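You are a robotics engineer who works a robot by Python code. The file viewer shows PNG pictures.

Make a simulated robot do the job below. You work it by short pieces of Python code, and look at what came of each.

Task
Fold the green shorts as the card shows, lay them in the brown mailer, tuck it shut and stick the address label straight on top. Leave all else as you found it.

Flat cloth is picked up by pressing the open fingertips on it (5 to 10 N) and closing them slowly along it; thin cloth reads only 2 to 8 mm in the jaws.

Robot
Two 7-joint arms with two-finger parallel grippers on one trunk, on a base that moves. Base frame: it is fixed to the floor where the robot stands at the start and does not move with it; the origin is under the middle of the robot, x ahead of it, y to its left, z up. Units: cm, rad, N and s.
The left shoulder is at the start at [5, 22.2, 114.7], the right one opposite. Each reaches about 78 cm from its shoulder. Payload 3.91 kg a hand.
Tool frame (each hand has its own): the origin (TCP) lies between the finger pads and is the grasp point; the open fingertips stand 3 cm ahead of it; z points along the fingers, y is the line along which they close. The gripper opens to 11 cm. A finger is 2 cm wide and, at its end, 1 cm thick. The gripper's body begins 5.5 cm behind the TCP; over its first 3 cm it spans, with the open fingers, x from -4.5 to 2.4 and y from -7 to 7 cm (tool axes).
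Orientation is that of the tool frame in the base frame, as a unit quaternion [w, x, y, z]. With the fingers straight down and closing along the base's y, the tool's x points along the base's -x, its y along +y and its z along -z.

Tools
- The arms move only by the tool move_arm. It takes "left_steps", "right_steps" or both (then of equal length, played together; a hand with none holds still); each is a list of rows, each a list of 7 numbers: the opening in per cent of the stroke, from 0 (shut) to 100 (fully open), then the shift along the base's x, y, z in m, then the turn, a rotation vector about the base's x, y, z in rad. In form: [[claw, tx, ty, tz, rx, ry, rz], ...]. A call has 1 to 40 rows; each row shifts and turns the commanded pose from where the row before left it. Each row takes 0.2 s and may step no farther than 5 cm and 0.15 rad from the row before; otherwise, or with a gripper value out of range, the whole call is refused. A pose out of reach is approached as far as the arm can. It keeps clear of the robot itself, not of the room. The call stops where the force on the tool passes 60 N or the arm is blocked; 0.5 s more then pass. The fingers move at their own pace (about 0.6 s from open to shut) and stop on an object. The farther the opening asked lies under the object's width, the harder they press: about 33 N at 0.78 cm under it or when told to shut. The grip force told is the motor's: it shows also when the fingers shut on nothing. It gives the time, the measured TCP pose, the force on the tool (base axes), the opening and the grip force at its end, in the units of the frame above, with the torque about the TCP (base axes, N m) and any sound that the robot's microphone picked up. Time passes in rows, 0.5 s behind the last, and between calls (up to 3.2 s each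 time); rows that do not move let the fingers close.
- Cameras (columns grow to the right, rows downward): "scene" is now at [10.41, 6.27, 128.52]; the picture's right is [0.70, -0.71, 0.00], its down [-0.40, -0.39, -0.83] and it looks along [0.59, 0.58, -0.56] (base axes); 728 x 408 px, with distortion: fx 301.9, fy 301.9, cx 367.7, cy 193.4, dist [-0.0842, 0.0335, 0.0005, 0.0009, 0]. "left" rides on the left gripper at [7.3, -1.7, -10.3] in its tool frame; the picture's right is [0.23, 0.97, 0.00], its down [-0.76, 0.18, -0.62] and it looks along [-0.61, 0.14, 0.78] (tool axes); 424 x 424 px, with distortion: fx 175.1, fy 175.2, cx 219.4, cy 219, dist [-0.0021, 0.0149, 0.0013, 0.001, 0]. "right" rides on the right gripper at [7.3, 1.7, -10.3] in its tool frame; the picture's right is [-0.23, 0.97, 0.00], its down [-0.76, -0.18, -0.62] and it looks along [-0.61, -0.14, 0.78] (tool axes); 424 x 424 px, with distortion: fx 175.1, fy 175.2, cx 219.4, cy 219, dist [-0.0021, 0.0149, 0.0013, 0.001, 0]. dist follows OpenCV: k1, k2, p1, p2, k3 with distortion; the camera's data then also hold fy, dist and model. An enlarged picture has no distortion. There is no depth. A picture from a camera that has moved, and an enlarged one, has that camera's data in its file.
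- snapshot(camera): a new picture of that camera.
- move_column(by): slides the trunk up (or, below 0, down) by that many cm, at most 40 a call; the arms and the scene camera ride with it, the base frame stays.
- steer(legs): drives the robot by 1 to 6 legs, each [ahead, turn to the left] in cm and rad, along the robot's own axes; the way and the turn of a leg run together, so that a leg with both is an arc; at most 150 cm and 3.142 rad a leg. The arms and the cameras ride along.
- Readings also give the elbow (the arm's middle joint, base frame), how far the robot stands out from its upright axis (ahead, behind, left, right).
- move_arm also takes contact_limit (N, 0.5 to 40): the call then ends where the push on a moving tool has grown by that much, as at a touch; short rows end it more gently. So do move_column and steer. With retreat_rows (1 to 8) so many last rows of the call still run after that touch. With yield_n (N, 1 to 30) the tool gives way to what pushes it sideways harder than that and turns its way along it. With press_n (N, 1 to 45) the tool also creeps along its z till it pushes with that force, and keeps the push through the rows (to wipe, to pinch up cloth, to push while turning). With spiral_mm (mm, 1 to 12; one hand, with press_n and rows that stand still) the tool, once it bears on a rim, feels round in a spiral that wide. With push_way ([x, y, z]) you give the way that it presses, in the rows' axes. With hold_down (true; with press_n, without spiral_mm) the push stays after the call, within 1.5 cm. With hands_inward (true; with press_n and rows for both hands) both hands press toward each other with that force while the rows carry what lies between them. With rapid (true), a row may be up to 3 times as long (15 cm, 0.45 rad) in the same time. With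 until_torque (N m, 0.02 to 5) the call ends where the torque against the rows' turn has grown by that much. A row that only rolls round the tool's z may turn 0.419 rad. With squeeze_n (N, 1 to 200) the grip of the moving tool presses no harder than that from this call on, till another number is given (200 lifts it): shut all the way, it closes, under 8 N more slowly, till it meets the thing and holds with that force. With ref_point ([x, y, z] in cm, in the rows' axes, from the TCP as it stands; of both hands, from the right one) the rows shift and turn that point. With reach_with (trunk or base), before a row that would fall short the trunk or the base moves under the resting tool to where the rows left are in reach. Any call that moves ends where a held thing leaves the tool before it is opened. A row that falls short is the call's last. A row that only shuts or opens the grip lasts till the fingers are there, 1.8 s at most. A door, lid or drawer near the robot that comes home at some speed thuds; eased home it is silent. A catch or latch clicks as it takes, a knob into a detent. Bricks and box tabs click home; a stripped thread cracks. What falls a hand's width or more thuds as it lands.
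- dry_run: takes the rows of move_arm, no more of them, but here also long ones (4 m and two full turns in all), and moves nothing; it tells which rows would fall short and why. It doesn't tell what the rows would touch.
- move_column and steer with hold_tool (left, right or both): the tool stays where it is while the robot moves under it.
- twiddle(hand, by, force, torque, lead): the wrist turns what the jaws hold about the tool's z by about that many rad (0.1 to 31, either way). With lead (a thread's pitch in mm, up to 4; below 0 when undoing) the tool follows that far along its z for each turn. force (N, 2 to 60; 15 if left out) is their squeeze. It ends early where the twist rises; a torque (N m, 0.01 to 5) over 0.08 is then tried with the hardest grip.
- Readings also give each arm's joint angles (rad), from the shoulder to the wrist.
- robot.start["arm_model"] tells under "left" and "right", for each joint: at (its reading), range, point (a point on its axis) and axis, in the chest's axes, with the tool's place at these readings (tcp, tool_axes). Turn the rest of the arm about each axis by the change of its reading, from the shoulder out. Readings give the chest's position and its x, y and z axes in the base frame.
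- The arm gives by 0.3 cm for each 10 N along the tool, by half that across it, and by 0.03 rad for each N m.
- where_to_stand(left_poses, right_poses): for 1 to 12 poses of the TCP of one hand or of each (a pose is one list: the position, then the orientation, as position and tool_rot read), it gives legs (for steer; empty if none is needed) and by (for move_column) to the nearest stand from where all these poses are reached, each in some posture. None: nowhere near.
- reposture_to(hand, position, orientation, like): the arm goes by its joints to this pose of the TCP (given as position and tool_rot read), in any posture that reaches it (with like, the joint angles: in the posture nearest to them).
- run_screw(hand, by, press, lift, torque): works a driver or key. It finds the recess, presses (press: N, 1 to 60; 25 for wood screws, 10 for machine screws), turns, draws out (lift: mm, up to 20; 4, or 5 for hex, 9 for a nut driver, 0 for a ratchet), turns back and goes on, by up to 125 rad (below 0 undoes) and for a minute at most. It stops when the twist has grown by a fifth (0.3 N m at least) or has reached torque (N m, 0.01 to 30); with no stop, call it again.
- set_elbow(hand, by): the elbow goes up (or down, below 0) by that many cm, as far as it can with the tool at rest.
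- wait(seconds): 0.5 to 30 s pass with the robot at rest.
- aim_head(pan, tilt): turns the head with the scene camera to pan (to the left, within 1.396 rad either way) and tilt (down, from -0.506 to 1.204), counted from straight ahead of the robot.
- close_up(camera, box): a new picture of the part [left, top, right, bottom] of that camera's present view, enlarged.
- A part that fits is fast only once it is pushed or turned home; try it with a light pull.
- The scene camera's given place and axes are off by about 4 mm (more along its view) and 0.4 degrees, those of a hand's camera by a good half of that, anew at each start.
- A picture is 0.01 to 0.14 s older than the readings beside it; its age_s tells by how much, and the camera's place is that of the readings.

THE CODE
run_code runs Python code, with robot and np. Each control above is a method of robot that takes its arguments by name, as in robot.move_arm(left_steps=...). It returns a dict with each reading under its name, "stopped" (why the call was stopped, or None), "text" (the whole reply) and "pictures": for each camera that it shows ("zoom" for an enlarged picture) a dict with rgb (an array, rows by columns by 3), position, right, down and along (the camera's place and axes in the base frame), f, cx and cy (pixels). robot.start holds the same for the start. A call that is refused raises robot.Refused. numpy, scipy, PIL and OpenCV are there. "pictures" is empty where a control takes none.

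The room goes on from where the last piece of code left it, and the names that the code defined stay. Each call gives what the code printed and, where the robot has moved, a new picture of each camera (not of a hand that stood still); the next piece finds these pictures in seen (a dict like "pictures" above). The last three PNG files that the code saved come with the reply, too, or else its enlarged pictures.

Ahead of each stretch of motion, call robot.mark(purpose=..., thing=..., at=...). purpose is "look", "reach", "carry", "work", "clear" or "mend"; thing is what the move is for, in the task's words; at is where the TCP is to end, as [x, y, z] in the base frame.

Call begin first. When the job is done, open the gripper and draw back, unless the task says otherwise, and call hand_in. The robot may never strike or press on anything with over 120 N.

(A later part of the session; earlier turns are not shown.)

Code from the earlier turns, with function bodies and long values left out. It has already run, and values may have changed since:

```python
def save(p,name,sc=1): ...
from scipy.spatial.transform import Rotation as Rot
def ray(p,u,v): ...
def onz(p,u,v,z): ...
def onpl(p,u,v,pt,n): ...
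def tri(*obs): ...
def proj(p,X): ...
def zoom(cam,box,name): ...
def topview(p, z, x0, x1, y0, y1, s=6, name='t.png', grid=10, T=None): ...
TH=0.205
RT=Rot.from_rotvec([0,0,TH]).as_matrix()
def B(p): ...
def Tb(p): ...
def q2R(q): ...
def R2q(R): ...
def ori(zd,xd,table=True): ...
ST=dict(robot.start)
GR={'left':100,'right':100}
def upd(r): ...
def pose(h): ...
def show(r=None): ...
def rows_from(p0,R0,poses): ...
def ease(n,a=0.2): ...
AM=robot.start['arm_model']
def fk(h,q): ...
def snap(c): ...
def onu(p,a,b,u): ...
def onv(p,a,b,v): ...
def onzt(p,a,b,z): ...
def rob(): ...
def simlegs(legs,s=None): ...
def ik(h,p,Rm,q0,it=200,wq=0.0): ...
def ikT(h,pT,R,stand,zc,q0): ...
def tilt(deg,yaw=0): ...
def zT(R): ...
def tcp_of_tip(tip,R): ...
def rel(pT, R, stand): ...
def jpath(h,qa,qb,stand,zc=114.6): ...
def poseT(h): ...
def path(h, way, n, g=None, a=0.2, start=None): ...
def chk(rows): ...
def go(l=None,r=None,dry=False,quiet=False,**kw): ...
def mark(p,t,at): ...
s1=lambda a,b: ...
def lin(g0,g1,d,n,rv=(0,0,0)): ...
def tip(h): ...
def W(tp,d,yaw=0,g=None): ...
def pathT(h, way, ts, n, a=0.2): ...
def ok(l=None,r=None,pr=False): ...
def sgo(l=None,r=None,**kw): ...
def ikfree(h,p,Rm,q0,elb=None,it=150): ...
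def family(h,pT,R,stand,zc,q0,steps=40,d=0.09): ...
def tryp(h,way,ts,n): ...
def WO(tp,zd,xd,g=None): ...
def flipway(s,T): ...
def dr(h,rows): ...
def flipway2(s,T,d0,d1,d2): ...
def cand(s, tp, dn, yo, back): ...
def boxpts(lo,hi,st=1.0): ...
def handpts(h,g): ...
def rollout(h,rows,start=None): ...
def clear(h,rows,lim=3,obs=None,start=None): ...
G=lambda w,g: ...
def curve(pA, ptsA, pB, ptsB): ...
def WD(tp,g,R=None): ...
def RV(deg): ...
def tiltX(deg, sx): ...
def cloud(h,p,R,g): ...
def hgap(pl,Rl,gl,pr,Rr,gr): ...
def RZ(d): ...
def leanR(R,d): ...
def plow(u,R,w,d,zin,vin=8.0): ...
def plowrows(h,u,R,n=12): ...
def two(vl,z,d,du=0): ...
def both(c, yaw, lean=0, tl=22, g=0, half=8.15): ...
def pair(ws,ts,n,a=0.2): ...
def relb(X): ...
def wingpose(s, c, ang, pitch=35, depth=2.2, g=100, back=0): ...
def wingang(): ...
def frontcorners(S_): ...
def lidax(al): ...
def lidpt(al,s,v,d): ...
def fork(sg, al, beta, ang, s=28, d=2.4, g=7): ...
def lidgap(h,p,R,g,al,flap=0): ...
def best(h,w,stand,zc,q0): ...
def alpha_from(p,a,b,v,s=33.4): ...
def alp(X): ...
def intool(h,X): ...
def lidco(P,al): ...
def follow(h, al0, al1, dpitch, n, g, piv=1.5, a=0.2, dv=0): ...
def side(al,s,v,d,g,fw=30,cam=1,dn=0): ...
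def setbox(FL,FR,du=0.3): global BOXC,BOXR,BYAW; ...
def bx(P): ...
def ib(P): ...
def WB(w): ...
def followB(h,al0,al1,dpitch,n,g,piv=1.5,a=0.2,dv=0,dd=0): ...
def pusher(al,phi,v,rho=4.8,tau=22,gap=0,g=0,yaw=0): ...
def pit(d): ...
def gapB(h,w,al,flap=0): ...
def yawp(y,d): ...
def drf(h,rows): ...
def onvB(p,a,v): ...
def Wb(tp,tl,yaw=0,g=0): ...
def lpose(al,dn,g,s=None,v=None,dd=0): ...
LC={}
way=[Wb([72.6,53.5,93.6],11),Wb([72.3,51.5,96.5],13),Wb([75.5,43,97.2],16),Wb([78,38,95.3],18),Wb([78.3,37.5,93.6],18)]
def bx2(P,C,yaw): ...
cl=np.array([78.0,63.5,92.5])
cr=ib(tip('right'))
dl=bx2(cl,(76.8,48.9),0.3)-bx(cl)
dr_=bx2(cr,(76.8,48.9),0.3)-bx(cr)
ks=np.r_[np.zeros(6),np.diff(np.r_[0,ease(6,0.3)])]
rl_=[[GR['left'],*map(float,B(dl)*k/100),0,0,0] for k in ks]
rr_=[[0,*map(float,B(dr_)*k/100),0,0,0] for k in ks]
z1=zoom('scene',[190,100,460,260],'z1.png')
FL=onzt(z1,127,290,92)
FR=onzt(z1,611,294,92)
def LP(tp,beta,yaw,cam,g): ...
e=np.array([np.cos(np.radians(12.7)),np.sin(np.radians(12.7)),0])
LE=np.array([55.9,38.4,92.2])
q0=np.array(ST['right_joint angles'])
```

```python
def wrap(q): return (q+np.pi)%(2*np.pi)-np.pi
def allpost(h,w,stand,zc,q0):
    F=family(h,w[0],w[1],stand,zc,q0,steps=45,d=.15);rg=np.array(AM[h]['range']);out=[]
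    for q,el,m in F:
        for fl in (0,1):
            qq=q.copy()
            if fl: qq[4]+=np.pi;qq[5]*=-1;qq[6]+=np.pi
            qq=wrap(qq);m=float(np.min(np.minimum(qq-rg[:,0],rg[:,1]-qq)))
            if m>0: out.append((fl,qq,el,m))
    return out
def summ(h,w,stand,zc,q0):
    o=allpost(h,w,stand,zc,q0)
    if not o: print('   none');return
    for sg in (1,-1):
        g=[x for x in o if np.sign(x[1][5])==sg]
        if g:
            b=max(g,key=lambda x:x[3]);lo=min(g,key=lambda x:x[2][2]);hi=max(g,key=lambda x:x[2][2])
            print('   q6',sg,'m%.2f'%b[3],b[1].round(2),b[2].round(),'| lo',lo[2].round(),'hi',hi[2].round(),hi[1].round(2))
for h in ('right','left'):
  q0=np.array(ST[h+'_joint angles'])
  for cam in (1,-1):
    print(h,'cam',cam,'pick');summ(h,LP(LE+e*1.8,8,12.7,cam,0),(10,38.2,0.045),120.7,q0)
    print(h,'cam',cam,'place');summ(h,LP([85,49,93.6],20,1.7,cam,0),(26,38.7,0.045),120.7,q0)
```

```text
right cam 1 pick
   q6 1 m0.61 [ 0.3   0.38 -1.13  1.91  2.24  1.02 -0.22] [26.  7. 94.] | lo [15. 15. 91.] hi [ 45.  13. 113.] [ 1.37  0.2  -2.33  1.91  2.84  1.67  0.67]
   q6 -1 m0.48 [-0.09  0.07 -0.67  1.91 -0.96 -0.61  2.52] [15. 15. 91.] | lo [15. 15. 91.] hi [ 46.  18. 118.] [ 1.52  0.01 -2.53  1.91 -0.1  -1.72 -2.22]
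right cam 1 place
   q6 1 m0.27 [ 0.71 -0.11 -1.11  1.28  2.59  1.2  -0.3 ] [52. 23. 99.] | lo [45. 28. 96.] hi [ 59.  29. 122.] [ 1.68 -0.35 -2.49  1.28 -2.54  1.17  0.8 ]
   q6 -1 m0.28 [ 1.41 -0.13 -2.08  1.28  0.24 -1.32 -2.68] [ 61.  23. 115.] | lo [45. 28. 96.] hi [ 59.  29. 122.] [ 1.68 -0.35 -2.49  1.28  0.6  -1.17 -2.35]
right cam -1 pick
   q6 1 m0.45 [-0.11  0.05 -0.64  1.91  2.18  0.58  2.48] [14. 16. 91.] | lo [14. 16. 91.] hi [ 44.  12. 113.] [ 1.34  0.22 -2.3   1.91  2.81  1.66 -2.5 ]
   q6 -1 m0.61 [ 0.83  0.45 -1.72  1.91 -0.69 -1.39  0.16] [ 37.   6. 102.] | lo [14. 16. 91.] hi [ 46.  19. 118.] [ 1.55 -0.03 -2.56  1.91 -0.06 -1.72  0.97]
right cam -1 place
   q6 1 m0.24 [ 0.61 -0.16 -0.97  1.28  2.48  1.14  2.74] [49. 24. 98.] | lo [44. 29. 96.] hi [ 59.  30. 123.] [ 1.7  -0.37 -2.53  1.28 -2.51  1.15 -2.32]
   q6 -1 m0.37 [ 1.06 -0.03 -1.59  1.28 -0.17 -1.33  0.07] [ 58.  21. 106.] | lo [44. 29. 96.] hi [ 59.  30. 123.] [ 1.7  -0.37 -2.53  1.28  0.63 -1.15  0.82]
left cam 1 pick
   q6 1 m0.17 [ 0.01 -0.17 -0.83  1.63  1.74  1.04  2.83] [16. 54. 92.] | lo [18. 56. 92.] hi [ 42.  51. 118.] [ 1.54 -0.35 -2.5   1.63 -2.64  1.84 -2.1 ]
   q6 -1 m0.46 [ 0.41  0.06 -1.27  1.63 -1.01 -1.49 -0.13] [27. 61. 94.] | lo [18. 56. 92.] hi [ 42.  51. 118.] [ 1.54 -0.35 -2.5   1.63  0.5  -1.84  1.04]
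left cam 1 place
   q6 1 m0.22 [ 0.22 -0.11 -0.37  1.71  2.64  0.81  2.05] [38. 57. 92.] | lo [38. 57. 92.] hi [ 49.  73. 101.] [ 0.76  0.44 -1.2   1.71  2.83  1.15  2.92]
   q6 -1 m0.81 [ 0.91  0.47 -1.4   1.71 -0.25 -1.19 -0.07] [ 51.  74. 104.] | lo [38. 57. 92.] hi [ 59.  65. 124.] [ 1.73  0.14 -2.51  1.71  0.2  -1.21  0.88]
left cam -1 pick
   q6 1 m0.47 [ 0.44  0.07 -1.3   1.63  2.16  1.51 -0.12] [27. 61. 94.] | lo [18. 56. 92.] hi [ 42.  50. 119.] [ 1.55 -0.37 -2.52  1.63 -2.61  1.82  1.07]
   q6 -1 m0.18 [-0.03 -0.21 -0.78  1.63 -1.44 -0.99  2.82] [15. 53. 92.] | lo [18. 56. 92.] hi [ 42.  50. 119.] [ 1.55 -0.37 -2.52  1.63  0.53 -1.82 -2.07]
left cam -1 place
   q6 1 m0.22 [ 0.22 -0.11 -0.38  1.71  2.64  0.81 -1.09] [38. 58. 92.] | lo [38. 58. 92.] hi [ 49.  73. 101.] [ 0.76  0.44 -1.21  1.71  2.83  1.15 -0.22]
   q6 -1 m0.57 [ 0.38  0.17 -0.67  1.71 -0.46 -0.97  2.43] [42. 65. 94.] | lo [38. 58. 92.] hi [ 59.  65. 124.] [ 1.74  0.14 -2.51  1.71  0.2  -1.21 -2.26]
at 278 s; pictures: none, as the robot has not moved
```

```python
def fkT(h,q,stand=None,zc=None):
    c=np.array(ST['chest position'],float) if stand is None else B([stand[0],stand[1],zc])
    hd=ST['robot x, y, heading'][2] if stand is None else TH+stand[2]
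    Rc=Rot.from_rotvec([0,0,hd]).as_matrix();P,M,pts,axs=fk(h,q)
    return Tb(Rc@P+c),Rot.from_matrix(Rc@M),Tb(pts@Rc.T+c)
st=(26.95,38.85,0.045);zc=120.7
qr=np.array(ST['right_joint angles']);ql=np.array(ST['left_joint angles'])
print(fkT('right',qr)[0],poseT('right')[0])
hv=np.array([np.cos(0.045),np.sin(0.045),0])
wpre=LP(LE-3*e+17*hv+[0,0,9.5],8,12.7,-1,35)
o=[x for x in allpost('right',wpre,st,zc,qr) if x[1][5]<0]
for x in sorted(o,key=lambda x:np.abs(x[1]-qr).max())[:1]+sorted(o,key=lambda x:-x[3])[:1]+sorted(o,key=lambda x:np.linalg.norm(x[1]-qr))[:1]: print(x[1].round(2),x[2].round(),round(x[3],2))
qt=sorted(o,key=lambda x:np.linalg.norm(x[1]-qr))[0][1]
for k in np.linspace(0,1,11):
    p,R,pts=fkT('right',qr+(qt-qr)*k);M=RT.T@R.as_matrix()
    lo=min((P@M.T+p)[:,2].min() for P in handpts('right',35).values())
    print(round(k,1),p.round(1),M[:,2].round(2),M[:,0].round(2),'low',round(lo,1),'elb',pts[3].round())
```

```text
[80.78 37.23 95.26] [80.79 37.18 95.32]
[-0.03  0.17 -0.83  2.28 -0.79 -0.98 -0.83] [34. 13. 91.] 0.23
[ 1.23  0.42 -1.96  2.28 -0.41 -1.77  0.2 ] [ 59.   8. 111.] 0.23
[ 0.98  0.49 -1.73  2.28 -0.54 -1.66 -0.02] [ 56.   6. 105.] 0.23
0.0 [80.8 37.2 95.3] [ 0.32  0.03 -0.95] [0.94 0.09 0.33] low 92.1 elb [ 62.  12. 122.]
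0.1 [75.9 43.6 93.4] [ 0.19  0.35 -0.92] [0.94 0.19 0.27] low 89.6 elb [ 62.  11. 120.]
0.2 [71.1 48.9 94.1] [ 0.07  0.63 -0.77] [0.94 0.22 0.27] low 89.9 elb [ 62.  11. 118.]
0.3 [67.3 52.9 96.7] [ 0.01  0.84 -0.55] [0.94 0.17 0.29] low 92.5 elb [ 62.  10. 116.]
0.4 [ 65.1  55.  100.3] [ 0.04  0.96 -0.29] [0.96 0.05 0.29] low 94.8 elb [ 61.  10. 115.]
0.5 [ 64.5  55.4 103.9] [ 0.15  0.99 -0.05] [ 0.96 -0.13  0.25] low 96.8 elb [ 61.   9. 113.]
0.6 [ 65.2  54.1 106.5] [0.33 0.94 0.11] [ 0.92 -0.35  0.16] low 97.8 elb [ 60.   8. 111.]
0.7 [ 66.6  51.4 107.5] [0.55 0.82 0.19] [ 0.82 -0.56  0.06] low 98.3 elb [ 59.   8. 110.]
0.8 [ 67.8  47.5 106.9] [0.75 0.65 0.15] [ 0.66 -0.75 -0.03] low 98.1 elb [ 58.   7. 108.]
0.9 [ 68.1  42.9 104.9] [0.9  0.44 0.03] [ 0.44 -0.9  -0.06] low 97.4 elb [ 57.   6. 107.]
1.0 [ 67.1  37.9 102.1] [ 0.97  0.22 -0.14] [ 0.22 -0.98 -0.  ] low 96.0 elb [ 56.   6. 105.]
at 278 s; pictures: none, as the robot has not moved
```

```python
def jrows(h,qs,gs,lift=None):
    p0,R0=poseT(h);pf,Rf,_=fkT(h,np.array(ST[h+'_joint angles']));ps=[]
    for i,(q,g) in enumerate(zip(qs,gs)):
        p,R,_=fkT(h,q);ps.append((g,B(p+(p0-pf)+(0 if lift is None else lift[i])),R))
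    return rows_from(B(p0),R0,ps)
for back in (12,15,18):
    wpre=LP(LE-3*e+back*hv+[0,3,9.5],8,12.7,1,35)
    o=[x for x in allpost('left',wpre,st,zc,ql) if x[1][5]<0]
    if not o: print(back,'none');continue
    x=sorted(o,key=lambda x:np.linalg.norm(x[1]-ql)-2*min(x[3],0.3))[0];qt=x[1];print(back,qt.round(2),x[2].round(),round(x[3],2))
    ks=ease(20,0.2)
    rows=jrows('left',[ql+(qt-ql)*k for k in ks],np.linspace(74,35,20))
    P=rollout('left',rows)[-1]
    w1=LP(LE-3*e+back*hv,8,12.7,1,35);w2=LP(LE+1.8*e+back*hv,8,12.7,1,35)
    more=rows_from(B(P[0]),P[1],[(35,B(P[0]+(w1[0]-P[0])*k),w1[1]) for k in (.25,.5,.75,1)]+[(35,B(w1[0]+(w2[0]-w1[0])*k),w1[1]) for k in (.5,1)])
    print(chk(rows),drf('left',rows+more))
    if back==15:
      for k in np.linspace(0,1,11):
        p,R,pts=fkT('left',ql+(qt-ql)*k);M=RT.T@R.as_matrix()
        lo=min((P@M.T+p)[:,2].min() for P in handpts('left',74-39*k).values())
        print(round(k,1),p.round(1),M[:,2].round(2),M[:,0].round(2),'low',round(lo,1),'elb',pts[3].round())
```

```text
12 [ 0.24  0.07 -1.3   2.12 -1.18 -1.68 -0.52] [39. 62. 92.] 0.32
(np.float64(4.86), np.float64(0.18)) OK
15 [ 0.37  0.09 -1.29  2.07 -1.05 -1.71 -0.47] [42. 63. 93.] 0.3
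(np.float64(4.62), np.float64(0.168)) OK
0.0 [78.6 68.1 92.5] [ 0.14 -0.54 -0.83] [ 0.86  0.48 -0.16] low 87.1 elb [ 50.  84. 120.]
0.1 [79.9 60.5 90. ] [ 0.25 -0.6  -0.76] [ 0.92  0.4  -0.01] low 84.6 elb [ 52.  82. 118.]
0.2 [80.  52.8 88.8] [ 0.35 -0.68 -0.65] [0.93 0.35 0.14] low 83.2 elb [ 53.  81. 115.]
0.3 [79.  45.5 89. ] [ 0.45 -0.74 -0.5 ] [0.9  0.36 0.26] low 83.6 elb [ 53.  79. 112.]
0.4 [77.3 39.4 90.6] [ 0.54 -0.78 -0.32] [0.83 0.43 0.35] low 85.4 elb [ 53.  77. 109.]
0.5 [75.3 35.  93.3] [ 0.64 -0.75 -0.14] [0.74 0.56 0.38] low 86.8 elb [ 53.  75. 105.]
0.6 [73.4 32.5 96.5] [ 0.75 -0.66  0.01] [0.61 0.71 0.35] low 89.0 elb [ 52.  72. 102.]
0.7 [71.6 32.3 99.6] [ 0.86 -0.49  0.11] [0.45 0.85 0.27] low 90.9 elb [50. 70. 99.]
0.8 [ 69.9  33.9 101.8] [ 0.95 -0.27  0.12] [0.25 0.95 0.16] low 93.1 elb [48. 68. 97.]
0.9 [ 67.9  37.  102.7] [ 1.   -0.02  0.04] [0.02 1.   0.06] low 95.1 elb [45. 65. 95.]
1.0 [ 65.1  40.8 102.1] [ 0.97  0.22 -0.14] [-0.22  0.98  0.  ] low 96.0 elb [42. 63. 93.]
18 [ 0.42  0.09 -1.23  2.01 -0.98 -1.65 -0.45] [44. 63. 94.] 0.36
(np.float64(4.55), np.float64(0.164)) : row 16, 17, 18, 19, 20, 21 (row 16: the arm would meet the other arm; short by 1.4 cm and 0.105 rad; another posture of the arm reaches the last pose; with reach_
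at 278 s; pictures: scene
```

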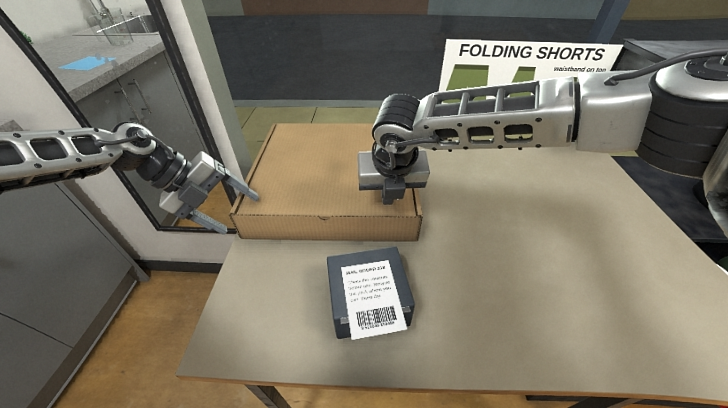

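```python
from scipy.optimize import least_squares
from scipy.special import comb
back=14
wpre=LP(LE-3*e+back*hv+[0,5,9.5],8,12.7,1,35)
o=[x for x in allpost('left',wpre,st,zc,ql) if x[1][5]<0]
x=sorted(o,key=lambda x:np.linalg.norm(x[1]-ql)-2*min(x[3],0.3))[0];qt=x[1];print(qt.round(2),x[2].round(),x[3])
OB3={'box':([77.3,30.6,85],[111.6,68.2,92.3]),'disp':([55,33,85],[71.5,47.7,92.4]),'table':([50.8,-27,80],[116,67.5,85])}
n=18;ts=np.linspace(0,1,n+1)
Bz=np.array([[comb(4,i)*t**i*(1-t)**(4-i) for i in range(5)] for t in ts])
gs=np.interp(ts,[0,0.25,0.8,1],[74.5,74.5,35,35])
HP=[np.concatenate(list(handpts('left',g).values()))[::3] for g in gs]
rg=np.array(AM['left']['range'])
def sd(Q,lo,hi):
    d=np.maximum(np.array(lo)-Q,Q-np.array(hi));return (np.linalg.norm(np.maximum(d,0),axis=1)+np.minimum(d.max(1),0)).min()
def traj(c): return Bz@np.vstack([ql,c.reshape(3,7),qt])
def res(c):
    Q=traj(c);F=[fkT('left',q) for q in Q];P=np.array([f[0] for f in F]);out=[np.diff(P,axis=0).ravel()*0.5,np.diff(Q,axis=0).ravel()*6]
    out.append(np.concatenate([(F[i+1][1]*F[i][1].inv()).as_rotvec() for i in range(n)])*12)
    for i in range(1,n):
        X=HP[i]@(RT.T@F[i][1].as_matrix()).T+P[i]
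        out.append([4*max(0,min(3.5,1.2*i)-sd(X,*ob)) for k_,ob in OB3.items()])
    out.append((np.maximum(0,rg[:,0]+0.2-Q)+np.maximum(0,Q-rg[:,1]+0.2)).ravel()*30)
    return np.concatenate(out)
c0=np.array([ql+(qt-ql)*k for k in (.25,.5,.75)]).ravel()
sol=least_squares(res,c0,max_nfev=25);print(sol.cost)
ks=np.clip(ease(20,0.2),0,1)
Bk=np.array([[comb(4,i)*t**i*(1-t)**(4-i) for i in range(5)] for t in ks]);Qs=Bk@np.vstack([ql,sol.x.reshape(3,7),qt])
rl_=jrows('left',Qs,np.interp(ks,[0,0.25,0.8,1],[74.5,74.5,35,35]))
wh=W([88,33,103],33,40,0)
pr0,Rr0=poseT('right')
rr_=pathT('right',[(pr0+[0,0,3.5],Rr0,0),wh],[0.25,1],14)+[[0,0,0,0,0,0,0]]*6
print(chk(rl_),chk(rr_),ok(rl_,rr_),clear('left',rl_,3,OB3))
for (p,R,g),(p2,R2,g2),q in zip(rollout('left',rl_),rollout('right',rr_),Qs):
    print(p.round(1),zT(R).round(2),q.round(2),hgap(p,R,g,p2,R2,g2))
```

```text
[ 0.32  0.15 -1.27  2.15 -1.08 -1.69 -0.49] [41. 64. 93.] 0.3173303262439746
47.04489043598597
(np.float64(2.35), np.float64(0.145)) (np.float64(1.48), np.float64(0.072)) True {('finger', 'box'): (0.4, 1)}
[78.1 67.7 93. ] [ 0.16 -0.55 -0.82] [ 1.59  0.92 -2.04  1.32 -0.77  0.88  0.48] 19.5
[77.  67.2 93.7] [ 0.18 -0.58 -0.79] [ 1.61  0.97 -2.05  1.4  -0.76  0.83  0.45] 19.0
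[75.8 66.4 94.3] [ 0.22 -0.6  -0.77] [ 1.64  1.03 -2.07  1.51 -0.76  0.75  0.44] 18.4
[74.7 65.4 94.8] [ 0.28 -0.62 -0.73] [ 1.66  1.08 -2.1   1.63 -0.78  0.64  0.47] 17.6
[74.  64.1 95. ] [ 0.35 -0.63 -0.7 ] [ 1.67  1.12 -2.12  1.72 -0.8   0.52  0.54] 17.2
[73.7 62.6 95.2] [ 0.41 -0.64 -0.65] [ 1.66  1.14 -2.14  1.8  -0.83  0.38  0.61] 16.9
[73.5 60.9 95.6] [ 0.48 -0.65 -0.59] [ 1.64  1.14 -2.14  1.87 -0.84  0.24  0.68] 16.5
[73.3 59.  96.3] [ 0.54 -0.66 -0.52] [ 1.6   1.14 -2.12  1.93 -0.84  0.09  0.73] 15.9
[73.1 56.9 97.3] [ 0.61 -0.66 -0.44] [ 1.55  1.13 -2.09  2.   -0.82 -0.07  0.75] 15.1
[72.8 54.9 98.5] [ 0.67 -0.66 -0.35] [ 1.48  1.11 -2.05  2.06 -0.79 -0.23  0.74] 14.5
[72.4 53.  99.7] [ 0.73 -0.63 -0.26] [ 1.39  1.08 -1.98  2.12 -0.75 -0.4   0.68] 14.1
[ 71.7  51.3 100.7] [ 0.79 -0.59 -0.19] [ 1.29  1.05 -1.9   2.18 -0.7  -0.57  0.58] 14.2
[ 71.   49.9 101.5] [ 0.84 -0.52 -0.14] [ 1.17  0.99 -1.81  2.24 -0.66 -0.75  0.45] 14.3
[ 70.   48.6 102.1] [ 0.89 -0.45 -0.11] [ 1.04  0.92 -1.71  2.28 -0.62 -0.92  0.28] 14.1
[ 69.   47.3 102.3] [ 0.93 -0.36 -0.09] [ 0.9   0.83 -1.6   2.31 -0.62 -1.1   0.09] 13.6
[ 68.   46.  102.4] [ 0.96 -0.25 -0.09] [ 0.75  0.7  -1.5   2.32 -0.66 -1.27 -0.1 ] 13.2
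[ 66.9  44.8 102.3] [ 0.99 -0.11 -0.09] [ 0.59  0.53 -1.4   2.29 -0.75 -1.44 -0.28] 13.1
[ 65.9  43.8 102.2] [ 0.99  0.03 -0.11] [ 0.46  0.36 -1.33  2.24 -0.88 -1.57 -0.4 ] 13.3
[ 64.9  43.  102.2] [ 0.98  0.15 -0.13] [ 0.37  0.23 -1.29  2.18 -1.   -1.65 -0.46] 13.8
[ 64.2  42.6 102.2] [ 0.97  0.22 -0.14] [ 0.32  0.15 -1.27  2.15 -1.08 -1.69 -0.49] 14.1
at 278 s; pictures: scene
```

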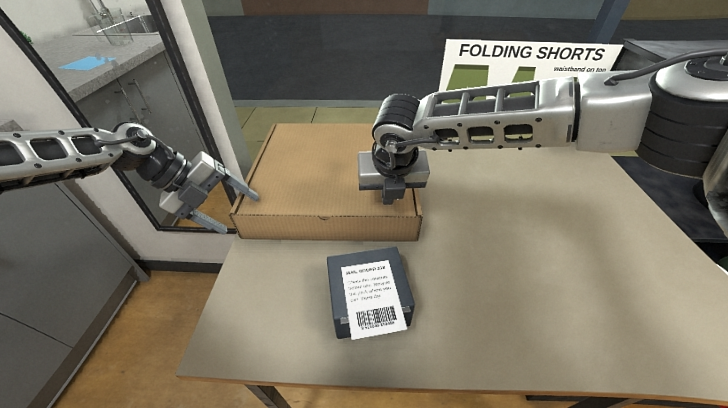

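```python
lift=np.outer(np.interp(np.arange(1,21),[0,1,3,7,14,20],[0,0.7,1.8,2.2,0.5,0]),[0,0,1.])
ks=np.clip(ease(19,0.25),0,1);ks=np.r_[ks[0]*0.15,ks]
Bk=np.array([[comb(4,i)*t**i*(1-t)**(4-i) for i in range(5)] for t in ks]);Qs=Bk@np.vstack([ql,sol.x.reshape(3,7),qt])
rl_=jrows('left',Qs,np.interp(ks,[0,0.25,0.8,1],[74.5,74.5,35,35]),lift)
print(chk(rl_))
for (p,R,g) in rollout('left',rl_)[:10]:
    M=RT.T@R.as_matrix();F=handpts('left',g)['finger'];lo=F[F[:,1]<0];up=F[F[:,1]>0]
    print(p.round(1),round(sd(lo@M.T+p,*OB3['box']),1),round(sd(up@M.T+p,*OB3['box']),1),round(sd(lo@M.T+p,*OB3['table']),1))
print(ok(rl_,rr_))
```

```text
(np.float64(2.47), np.float64(0.143))
[78.6 67.9 93.4] 0.9 0.6 3.8
[78.1 67.7 94.3] 0.9 1.7 4.4
[77.  67.2 95.5] 0.7 3.1 5.3
[75.8 66.4 96.2] 1.5 4.1 5.7
[74.7 65.4 96.7] 2.4 4.9 6.0
[74.  64.1 97.1] 3.1 5.6 6.3
[73.6 62.4 97.5] 3.3 6.2 6.7
[73.4 60.4 97.7] 3.3 6.7 7.1
[73.3 58.2 98.4] 3.4 7.5 7.9
[73.  56.  99.3] 3.8 8.6 9.1
True
at 278 s; pictures: scene
```

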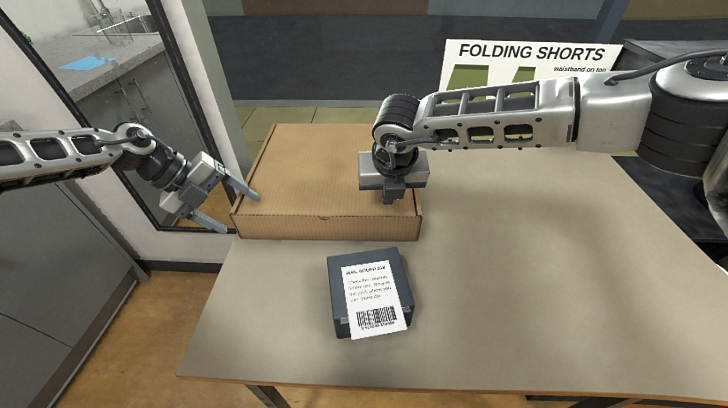

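```python
mark('reach','address label',wpre[0])
r=sgo(rl_,rr_)
z1=zoom('scene',[190,100,460,260],'z1.png')
```

```text
stopped: None | t 282.7
left T [ 63.92  42.46 101.71] z [ 0.96  0.21 -0.17] x [-0.21  0.98 -0.  ] F [-0.32  1.9  -2.6 ] w 3.97 gf 0.1 elb [49.73 66.26 98.1 ] q [ 0.69  0.21 -1.56  2.15 -0.79 -2.01 -0.24]
right T [ 86.55  31.82 104.94] z [ 0.41  0.34 -0.85] x [0.65 0.55 0.53] F [1.26 0.15 2.2 ] w 0.0 gf 25.4 elb [ 59.65   3.94 123.7 ] q [ 1.7   0.56 -1.75  1.44 -1.59  0.93  0.26]
chest [ 27.03  38.85 120.79] robot [18.44, 43.74, 0.25] out [63.0, 29.0, 32.0, 43.0]
  > left joints allow a turn about the tool's z of: [2.618, -2.618]
  > right joints allow a turn about the tool's z of: [2.618, -3.142]
  > stops so far: 2, the hardest at 60 N
at 283 s; pictures: scene, right, left, z1.png
```

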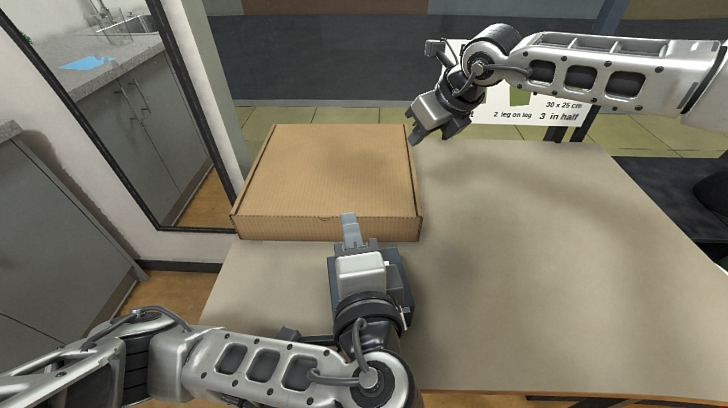

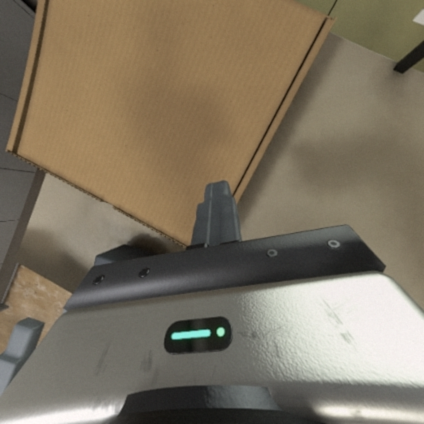

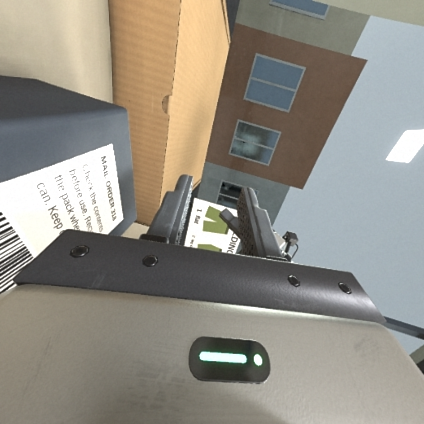

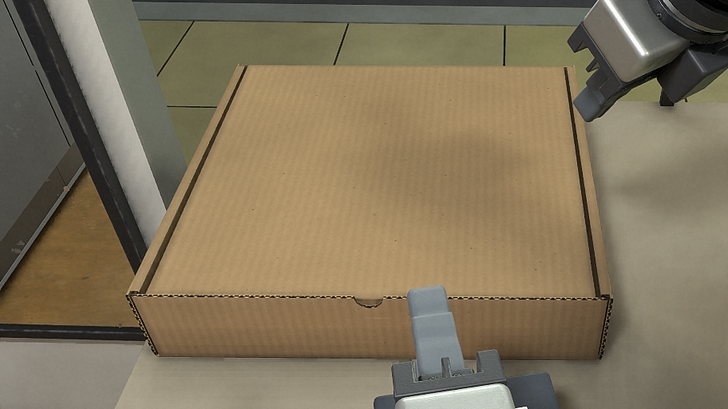

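```python
C4=[onzt(z1,*px,92.1) for px in [(126,293),(612,298),(238,65),(576,67)]];print(C4)
print('yaw front',np.degrees(np.arctan2(C4[1][0]-C4[0][0],C4[0][1]-C4[1][1])),'left',np.degrees(np.arctan2(*(C4[2]-C4[0])[[1,0]])),'right',np.degrees(np.arctan2(*(C4[3]-C4[1])[[1,0]])),'back',np.degrees(np.arctan2(C4[3][0]-C4[2][0],C4[2][1]-C4[3][1])))
ZB=z1
for back in (14,16,18):
    w0=LP(LE-4.5*e+back*hv+[0,2,6],8,12.7,1,35);w1=LP(LE-3*e+back*hv,8,12.7,1,35);w2=LP(LE+1.8*e+back*hv,8,12.7,1,35)
    print(back,drf('left',pathT('left',[w0,w1,w2],[0.3,0.7,1],12)));summ('left',w1,st,zc,np.array(ST['left_joint angles']))
```

```text
[array([76.6 , 67.19, 92.1 ]), array([77.59, 30.76, 92.1 ]), array([110.17,  68.  ,  92.1 ]), array([111.25,  31.52,  92.1 ])]
yaw front 1.5607737526759085 left 1.3708571227635231 right 1.2964827531631329 back 1.6973242931216956
14 OK
   q6 1 m0.15 [-0.23 -0.18 -0.9   1.76  1.54  1.05  2.86] [26. 54. 92.] | lo [31. 58. 91.] hi [21. 48. 96.] [-0.47 -0.4  -0.7   1.76  1.23  0.73  2.93]
   q6 -1 m0.45 [ 0.2   0.05 -1.3   1.76 -1.21 -1.54 -0.2 ] [37. 61. 92.] | lo [31. 58. 91.] hi [50. 62. 98.] [ 0.73  0.06 -1.8   1.76 -0.7  -1.99  0.11]
16 OK
   q6 1 m0.16 [-0.19 -0.2  -0.86  1.73  1.57  1.02  2.84] [27. 54. 92.] | lo [32. 58. 91.] hi [ 52.  62. 100.] [ 0.82  0.05 -1.84  1.73  2.55  1.98 -2.95]
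   q6 -1 m0.44 [ 0.23  0.04 -1.26  1.73 -1.18 -1.5  -0.2 ] [38. 61. 92.] | lo [32. 58. 91.] hi [ 52.  62. 100.] [ 0.82  0.05 -1.84  1.73 -0.59 -1.98  0.19]
18 OK
   q6 1 m0.17 [-0.15 -0.23 -0.82  1.69  1.59  0.98  2.83] [28. 53. 92.] | lo [33. 57. 91.] hi [ 59.  51. 116.] [ 1.47 -0.35 -2.44  1.69 -2.69  1.97 -2.12]
   q6 -1 m0.45 [ 0.33  0.05 -1.3   1.69 -1.09 -1.54 -0.16] [41. 61. 93.] | lo [33. 57. 91.] hi [ 59.  51. 116.] [ 1.47 -0.35 -2.44  1.69  0.46 -1.97  1.02]
at 283 s; pictures: scene
```

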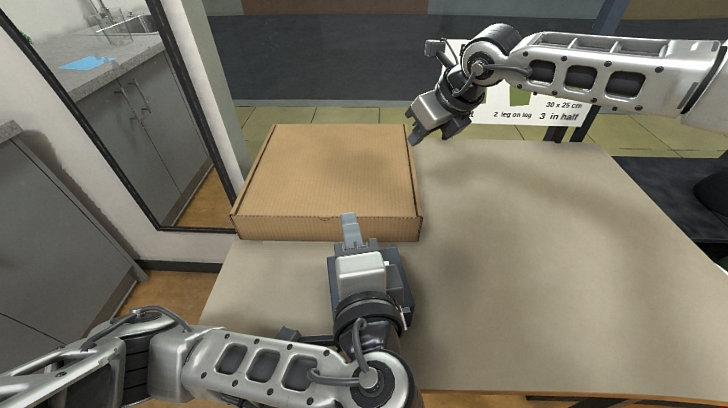

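```python
mark('reach','address label',LP(LE+1.8*e,8,12.7,1,35)[0])
r=upd(robot.steer(legs=[[-15,0]]));show(r)
pl=snap('left');save(pl,'l.png',2)
zd=zoom('scene',[300,160,440,290],'zd.png')
```

```text
stopped: None | t 284.3
left T [ 49.02  41.81 101.74] z [ 0.96  0.2  -0.17] x [-0.21  0.98 -0.  ] F [-2.63  2.08 -2.5 ] w 3.97 gf 0.1 elb [34.9  65.67 98.1 ] q [ 0.69  0.21 -1.56  2.15 -0.78 -2.01 -0.24]
right T [ 71.64  31.17 104.98] z [ 0.41  0.34 -0.85] x [0.65 0.55 0.53] F [ 0.84 -0.38  2.2 ] w 0.0 gf 25.5 elb [ 44.8    3.25 123.7 ] q [ 1.7   0.56 -1.75  1.44 -1.59  0.93  0.26]
chest [ 12.11  38.21 120.79] robot [4.11, 40.06, 0.248] out [63.0, 29.0, 32.0, 43.0]
  > stops so far: 2, the hardest at 60 N
at 284 s; pictures: scene, right, left, l.png, zd.png
```

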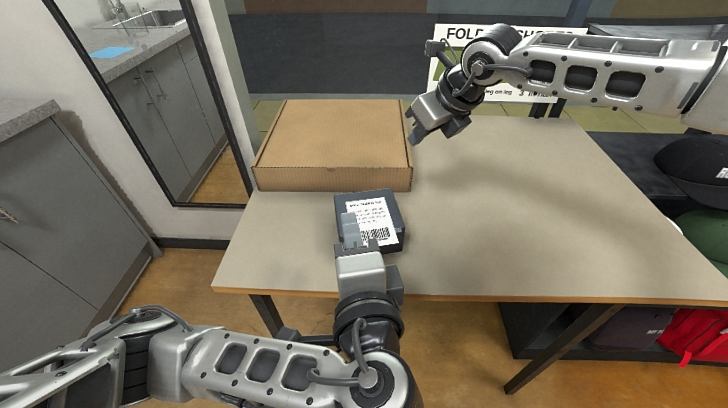

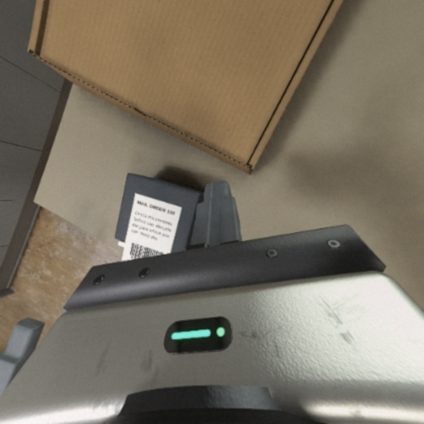

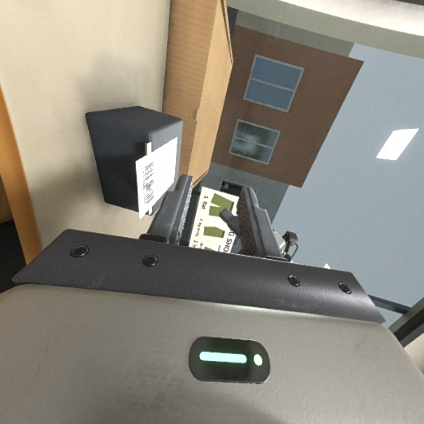

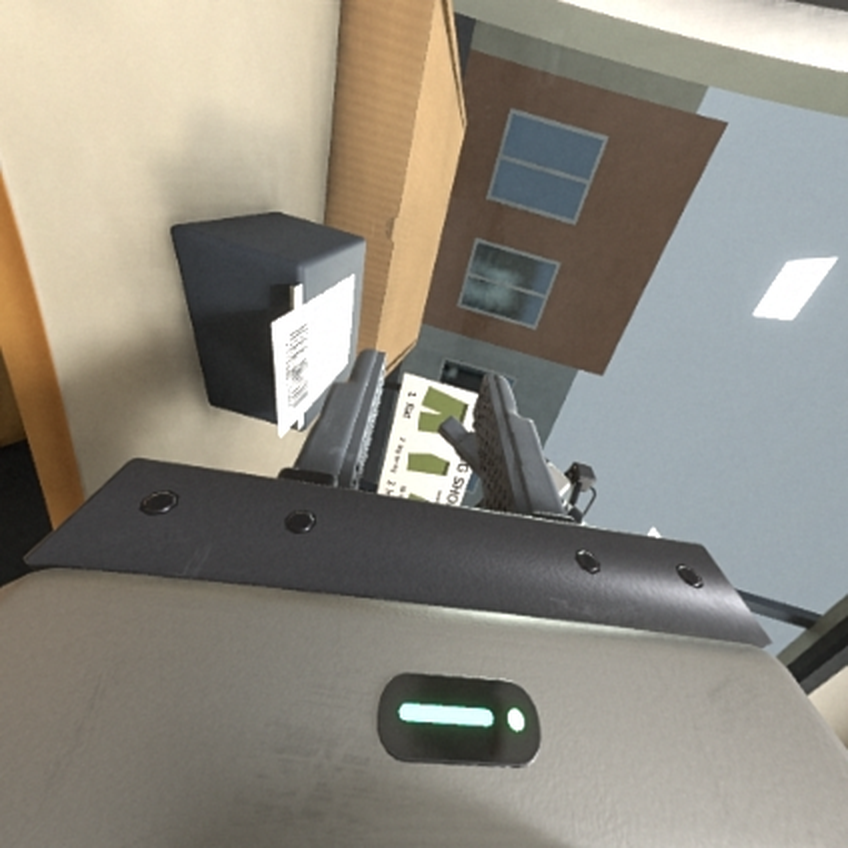

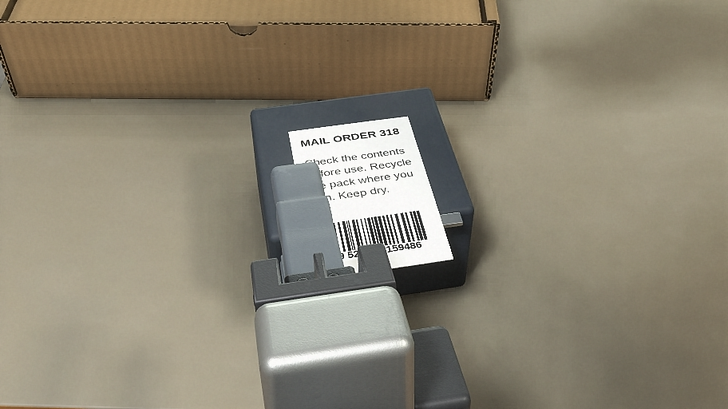

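```python
zl=zoom('left',[115,125,205,225],'zl.png')
zr=zoom('right',[105,175,205,275],'zr.png')
```

```text
at 284 s; pictures: zl.png, zr.png
```

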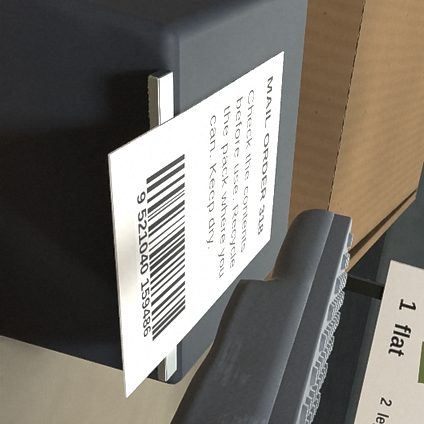

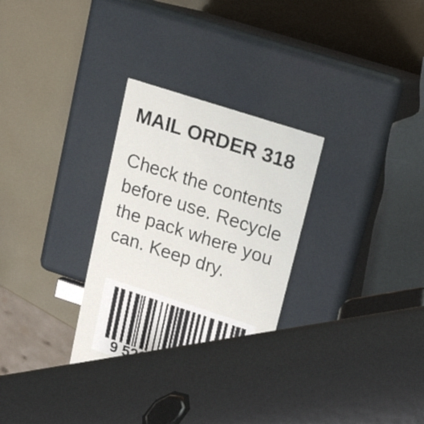

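```python
for nm,a in {'BL':[(zl,283,51),(zr,128,78)],'BL2':[(zl,283,51),(zd,288,131)],'BR':[(zr,325,137),(zd,405,117)],'FR':[(zl,126,398),(zd,454,259)],'barL':[(zl,160,72),(zr,55,297)]}.items():
    X,er=tri(*a);print(nm,Tb(X),er)
for z in (92.0,92.2,92.4): print(z,onzt(zl,108,153,z),onzt(zl,126,398,z),onzt(zl,283,51,z))
print(LC)
```

```text
BL [66.12 44.53 92.28] [0.08, 0.08]
BL2 [65.81 44.6  92.39] [0.11, 0.11]
BR [67.78 37.39 92.01] [0.06, 0.06]
FR [56.33 34.71 92.34] [0.06, 0.06]
barL [57.14 43.83 92.13] [0.03, 0.03]
92.0 [55.12 41.98 92.  ] [56.91 34.27 92.  ] [66.85 44.41 92.  ]
92.2 [54.76 42.08 92.2 ] [56.51 34.53 92.2 ] [66.25 44.46 92.2 ]
92.4 [54.39 42.18 92.4 ] [56.11 34.78 92.4 ] [65.64 44.5  92.4 ]
{'FL': array([55.  , 42.11, 92.07]), 'FR': array([56.66, 34.59, 92.17]), 'BL': array([66.16, 44.61, 92.26]), 'BR': array([67.78, 37.12, 92.36]), 'barL': array([57.16, 43.83, 92.01]), 'barR': array([59.44, 34.  , 91.91])}
at 284 s; pictures: none, as the robot has not moved
```

```python
LE=np.array([55.65,38.3,92.2])
w0=LP(LE-3.8*e+[0,1.2,4.0],7,12.7,1,33);w1=LP(LE-2*e+[0,0,0.3],6,12.7,1,30);w2=LP(LE+1.85*e,6,12.7,1,27)
rl_=pathT('left',[w0,w1,w2],[0.33,0.68,1],11)
print(chk(rl_),clear('left',rl_,2,{'table':OB3['table']}))
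mark('reach','address label',w2[0])
r=sgo(rl_,None)
print(tip('left'))
zl=zoom('left',[150,110,290,250],'zl.png')
```

```text
(np.float64(2.06), np.float64(0.015)) {}
stopped: None | t 286.9
left T [54.58 38.06 92.48] z [ 0.97  0.22 -0.1 ] x [-0.22  0.97 -0.  ] F [-2.3  1.7 -3.7] w 2.94 gf 0.1 elb [29.3  61.83 94.  ] q [ 0.45  0.09 -1.39  1.65 -1.02 -1.59 -0.07]
right T [ 71.62  31.17 104.94] z [ 0.41  0.34 -0.85] x [0.65 0.55 0.53] F [ 1.43 -0.5   2.  ] w 0.0 gf 25.1 elb [ 44.7    3.27 123.7 ] q [ 1.7   0.56 -1.75  1.44 -1.59  0.93  0.26]
chest [ 12.1   38.21 120.78] robot [4.31, 39.99, 0.242] out [63.0, 29.0, 29.0, 43.0]
  > left joints allow a turn about the tool's z of: [3.491, -1.92]
  > stops so far: 2, the hardest at 60 N
[57.49 38.72 92.18]
at 287 s; pictures: scene, left, zl.png
```

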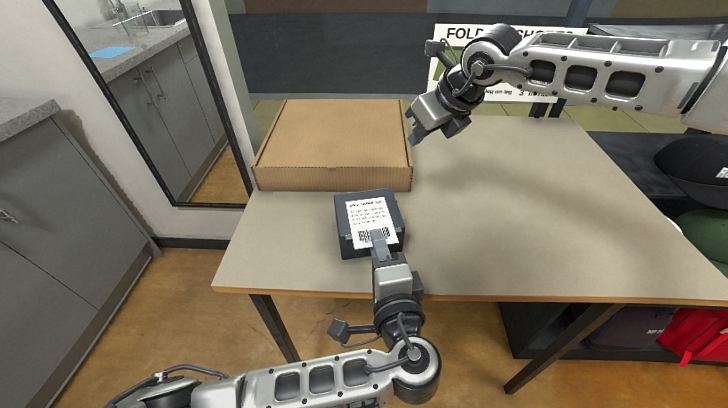

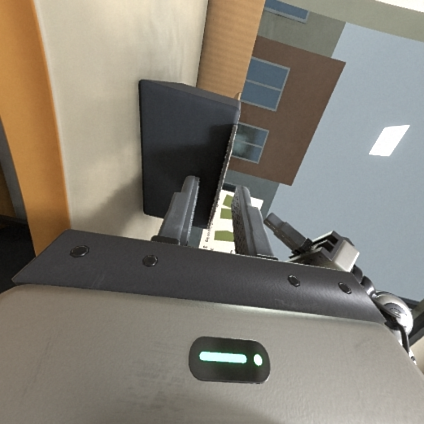

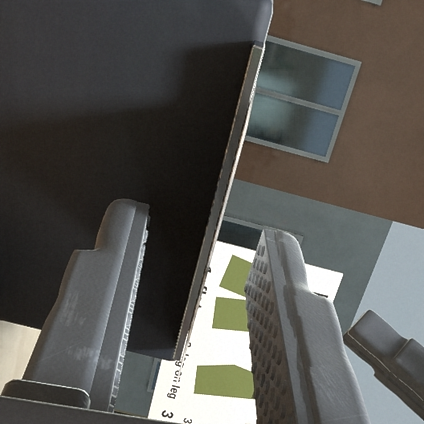

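```python
rows=lin(27,12,[0,0,0.27],2)+[[0,0,0,0,0,0,0]]*3
r=go(rows,None,squeeze_n=12)
print(tip('left'))
zl=zoom('left',[150,110,290,250],'zl.png')
zd=zoom('scene',[320,180,430,280],'zd.png')
```

```text
stopped: None | t 289.2
left T [54.57 38.06 92.97] z [ 0.97  0.22 -0.09] x [-0.22  0.97 -0.  ] F [-3.79  1.91  1.7 ] w 0.06 gf 6.6 elb [29.42 61.91 94.1 ] q [ 0.45  0.09 -1.39  1.66 -1.02 -1.6  -0.08]
right T [ 71.58  31.17 104.95] z [ 0.41  0.34 -0.85] x [0.65 0.55 0.53] F [ 1.49 -0.21  2.  ] w 0.0 gf 25.7 elb [ 44.7    3.27 123.7 ] q [ 1.7   0.56 -1.75  1.44 -1.59  0.93  0.26]
chest [ 12.07  38.2  120.78] robot [4.31, 39.99, 0.242] out [63.0, 29.0, 29.0, 43.0]
  > left joints allow a turn about the tool's z of: [3.491, -1.92]
  > stops so far: 2, the hardest at 60 N
[57.48 38.73 92.7 ]
at 289 s; pictures: scene, left, zl.png, zd.png
```

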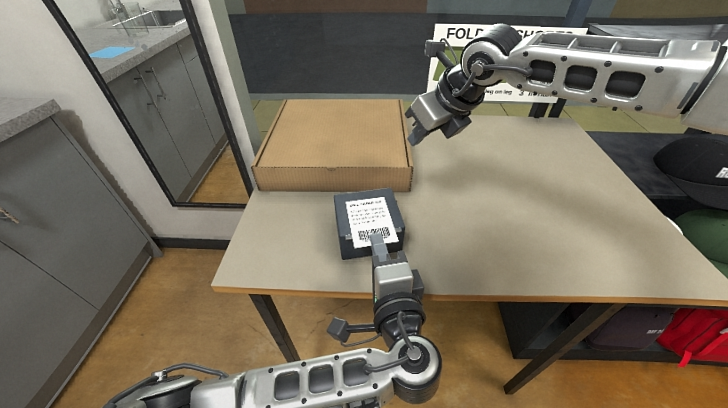

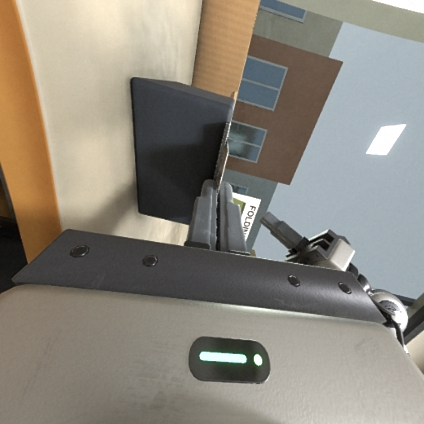

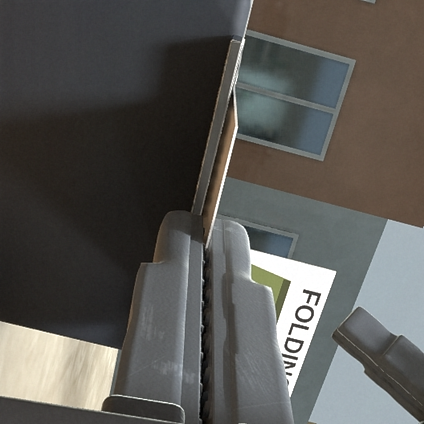

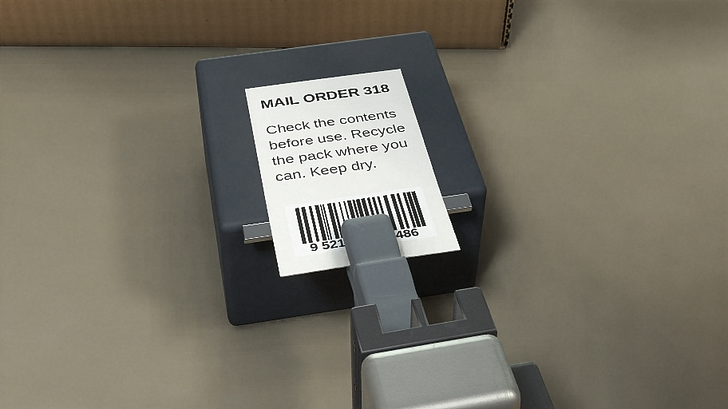

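```python
t0=tip('left')
wa=LP(t0+0.35*e+[0,0,2],13,12.7,1,0);wb=LP(t0+0.8*e+[0,0,4],18,12.7,1,0);wc=LP(t0+0.8*e+[0,0,6.5],18,12.7,1,0)
rl_=pathT('left',[wa,wb,wc],[0.32,0.65,1],12)
mark('carry','address label',wc[0])
r=sgo(rl_,None,contact_limit=9)
print(tip('left'))
zl=zoom('left',[130,60,330,260],'zl.png')
zd=zoom('scene',[310,160,440,280],'zd.png')
```

```text
stopped: None | t 292.7
left T [55.39 38.29 99.86] z [ 0.92  0.2  -0.32] x [-0.22  0.98  0.  ] F [-1.44  0.91 -0.5 ] w 0.03 gf 6.5 elb [31.58 60.54 95.3 ] q [ 0.52  0.04 -1.22  1.91 -0.73 -1.73 -0.41]
right T [ 71.62  31.17 104.94] z [ 0.41  0.34 -0.85] x [0.65 0.55 0.53] F [ 1.   -0.11  1.7 ] w 0.0 gf 25.2 elb [ 44.7    3.27 123.7 ] q [ 1.7   0.56 -1.75  1.44 -1.59  0.93  0.26]
chest [ 12.09  38.21 120.8 ] robot [4.31, 39.99, 0.242] out [63.0, 29.0, 29.0, 43.0]
  > left joints allow a turn about the tool's z of: [4.014, -1.047]
  > stops so far: 2, the hardest at 60 N
[58.17 38.9  98.9 ]
at 293 s; pictures: scene, left, zl.png, zd.png
```

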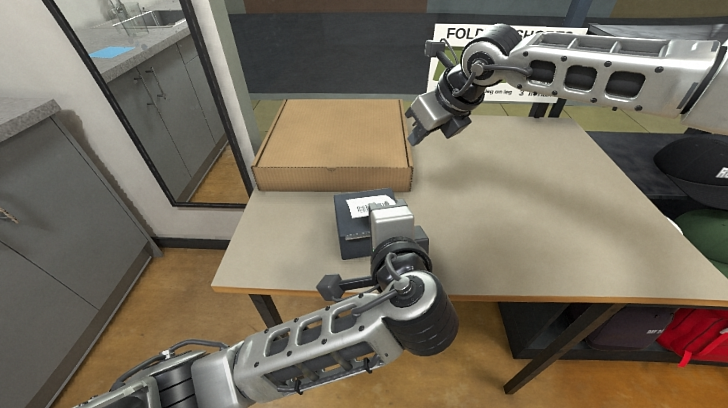

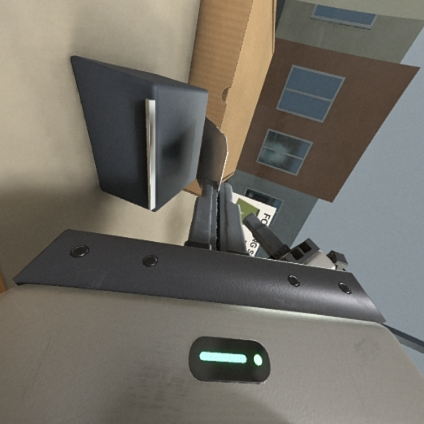

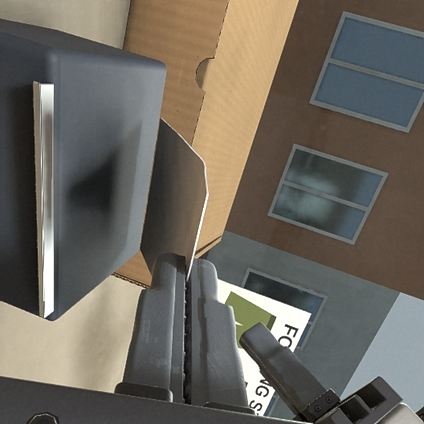

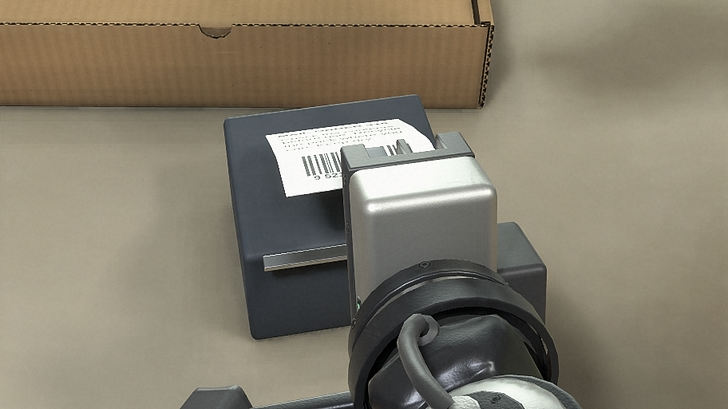

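```python
for nm,a in {'BL':[(zl,160,118),(zd,266,135)],'FL':[(zl,208,195),(zd,286,196)]}.items():
    X,er=tri(*a);print(nm,Tb(X),er)
print('disp',onzt(zd,224,119,92),onzt(zd,418,95,92))
pr=snap('right');zr=zoom('right',[70,160,210,300],'zr.png')
zl2=zoom('left',[180,100,250,200],'zl2.png')
```

```text
BL [65.18 44.4  93.57] [0.09, 0.09]
FL [55.5  42.33 99.19] [0.08, 0.08]
disp [68.05 47.33 92.  ] [70.65 35.83 92.  ]
at 293 s; pictures: zr.png, zl2.png
```

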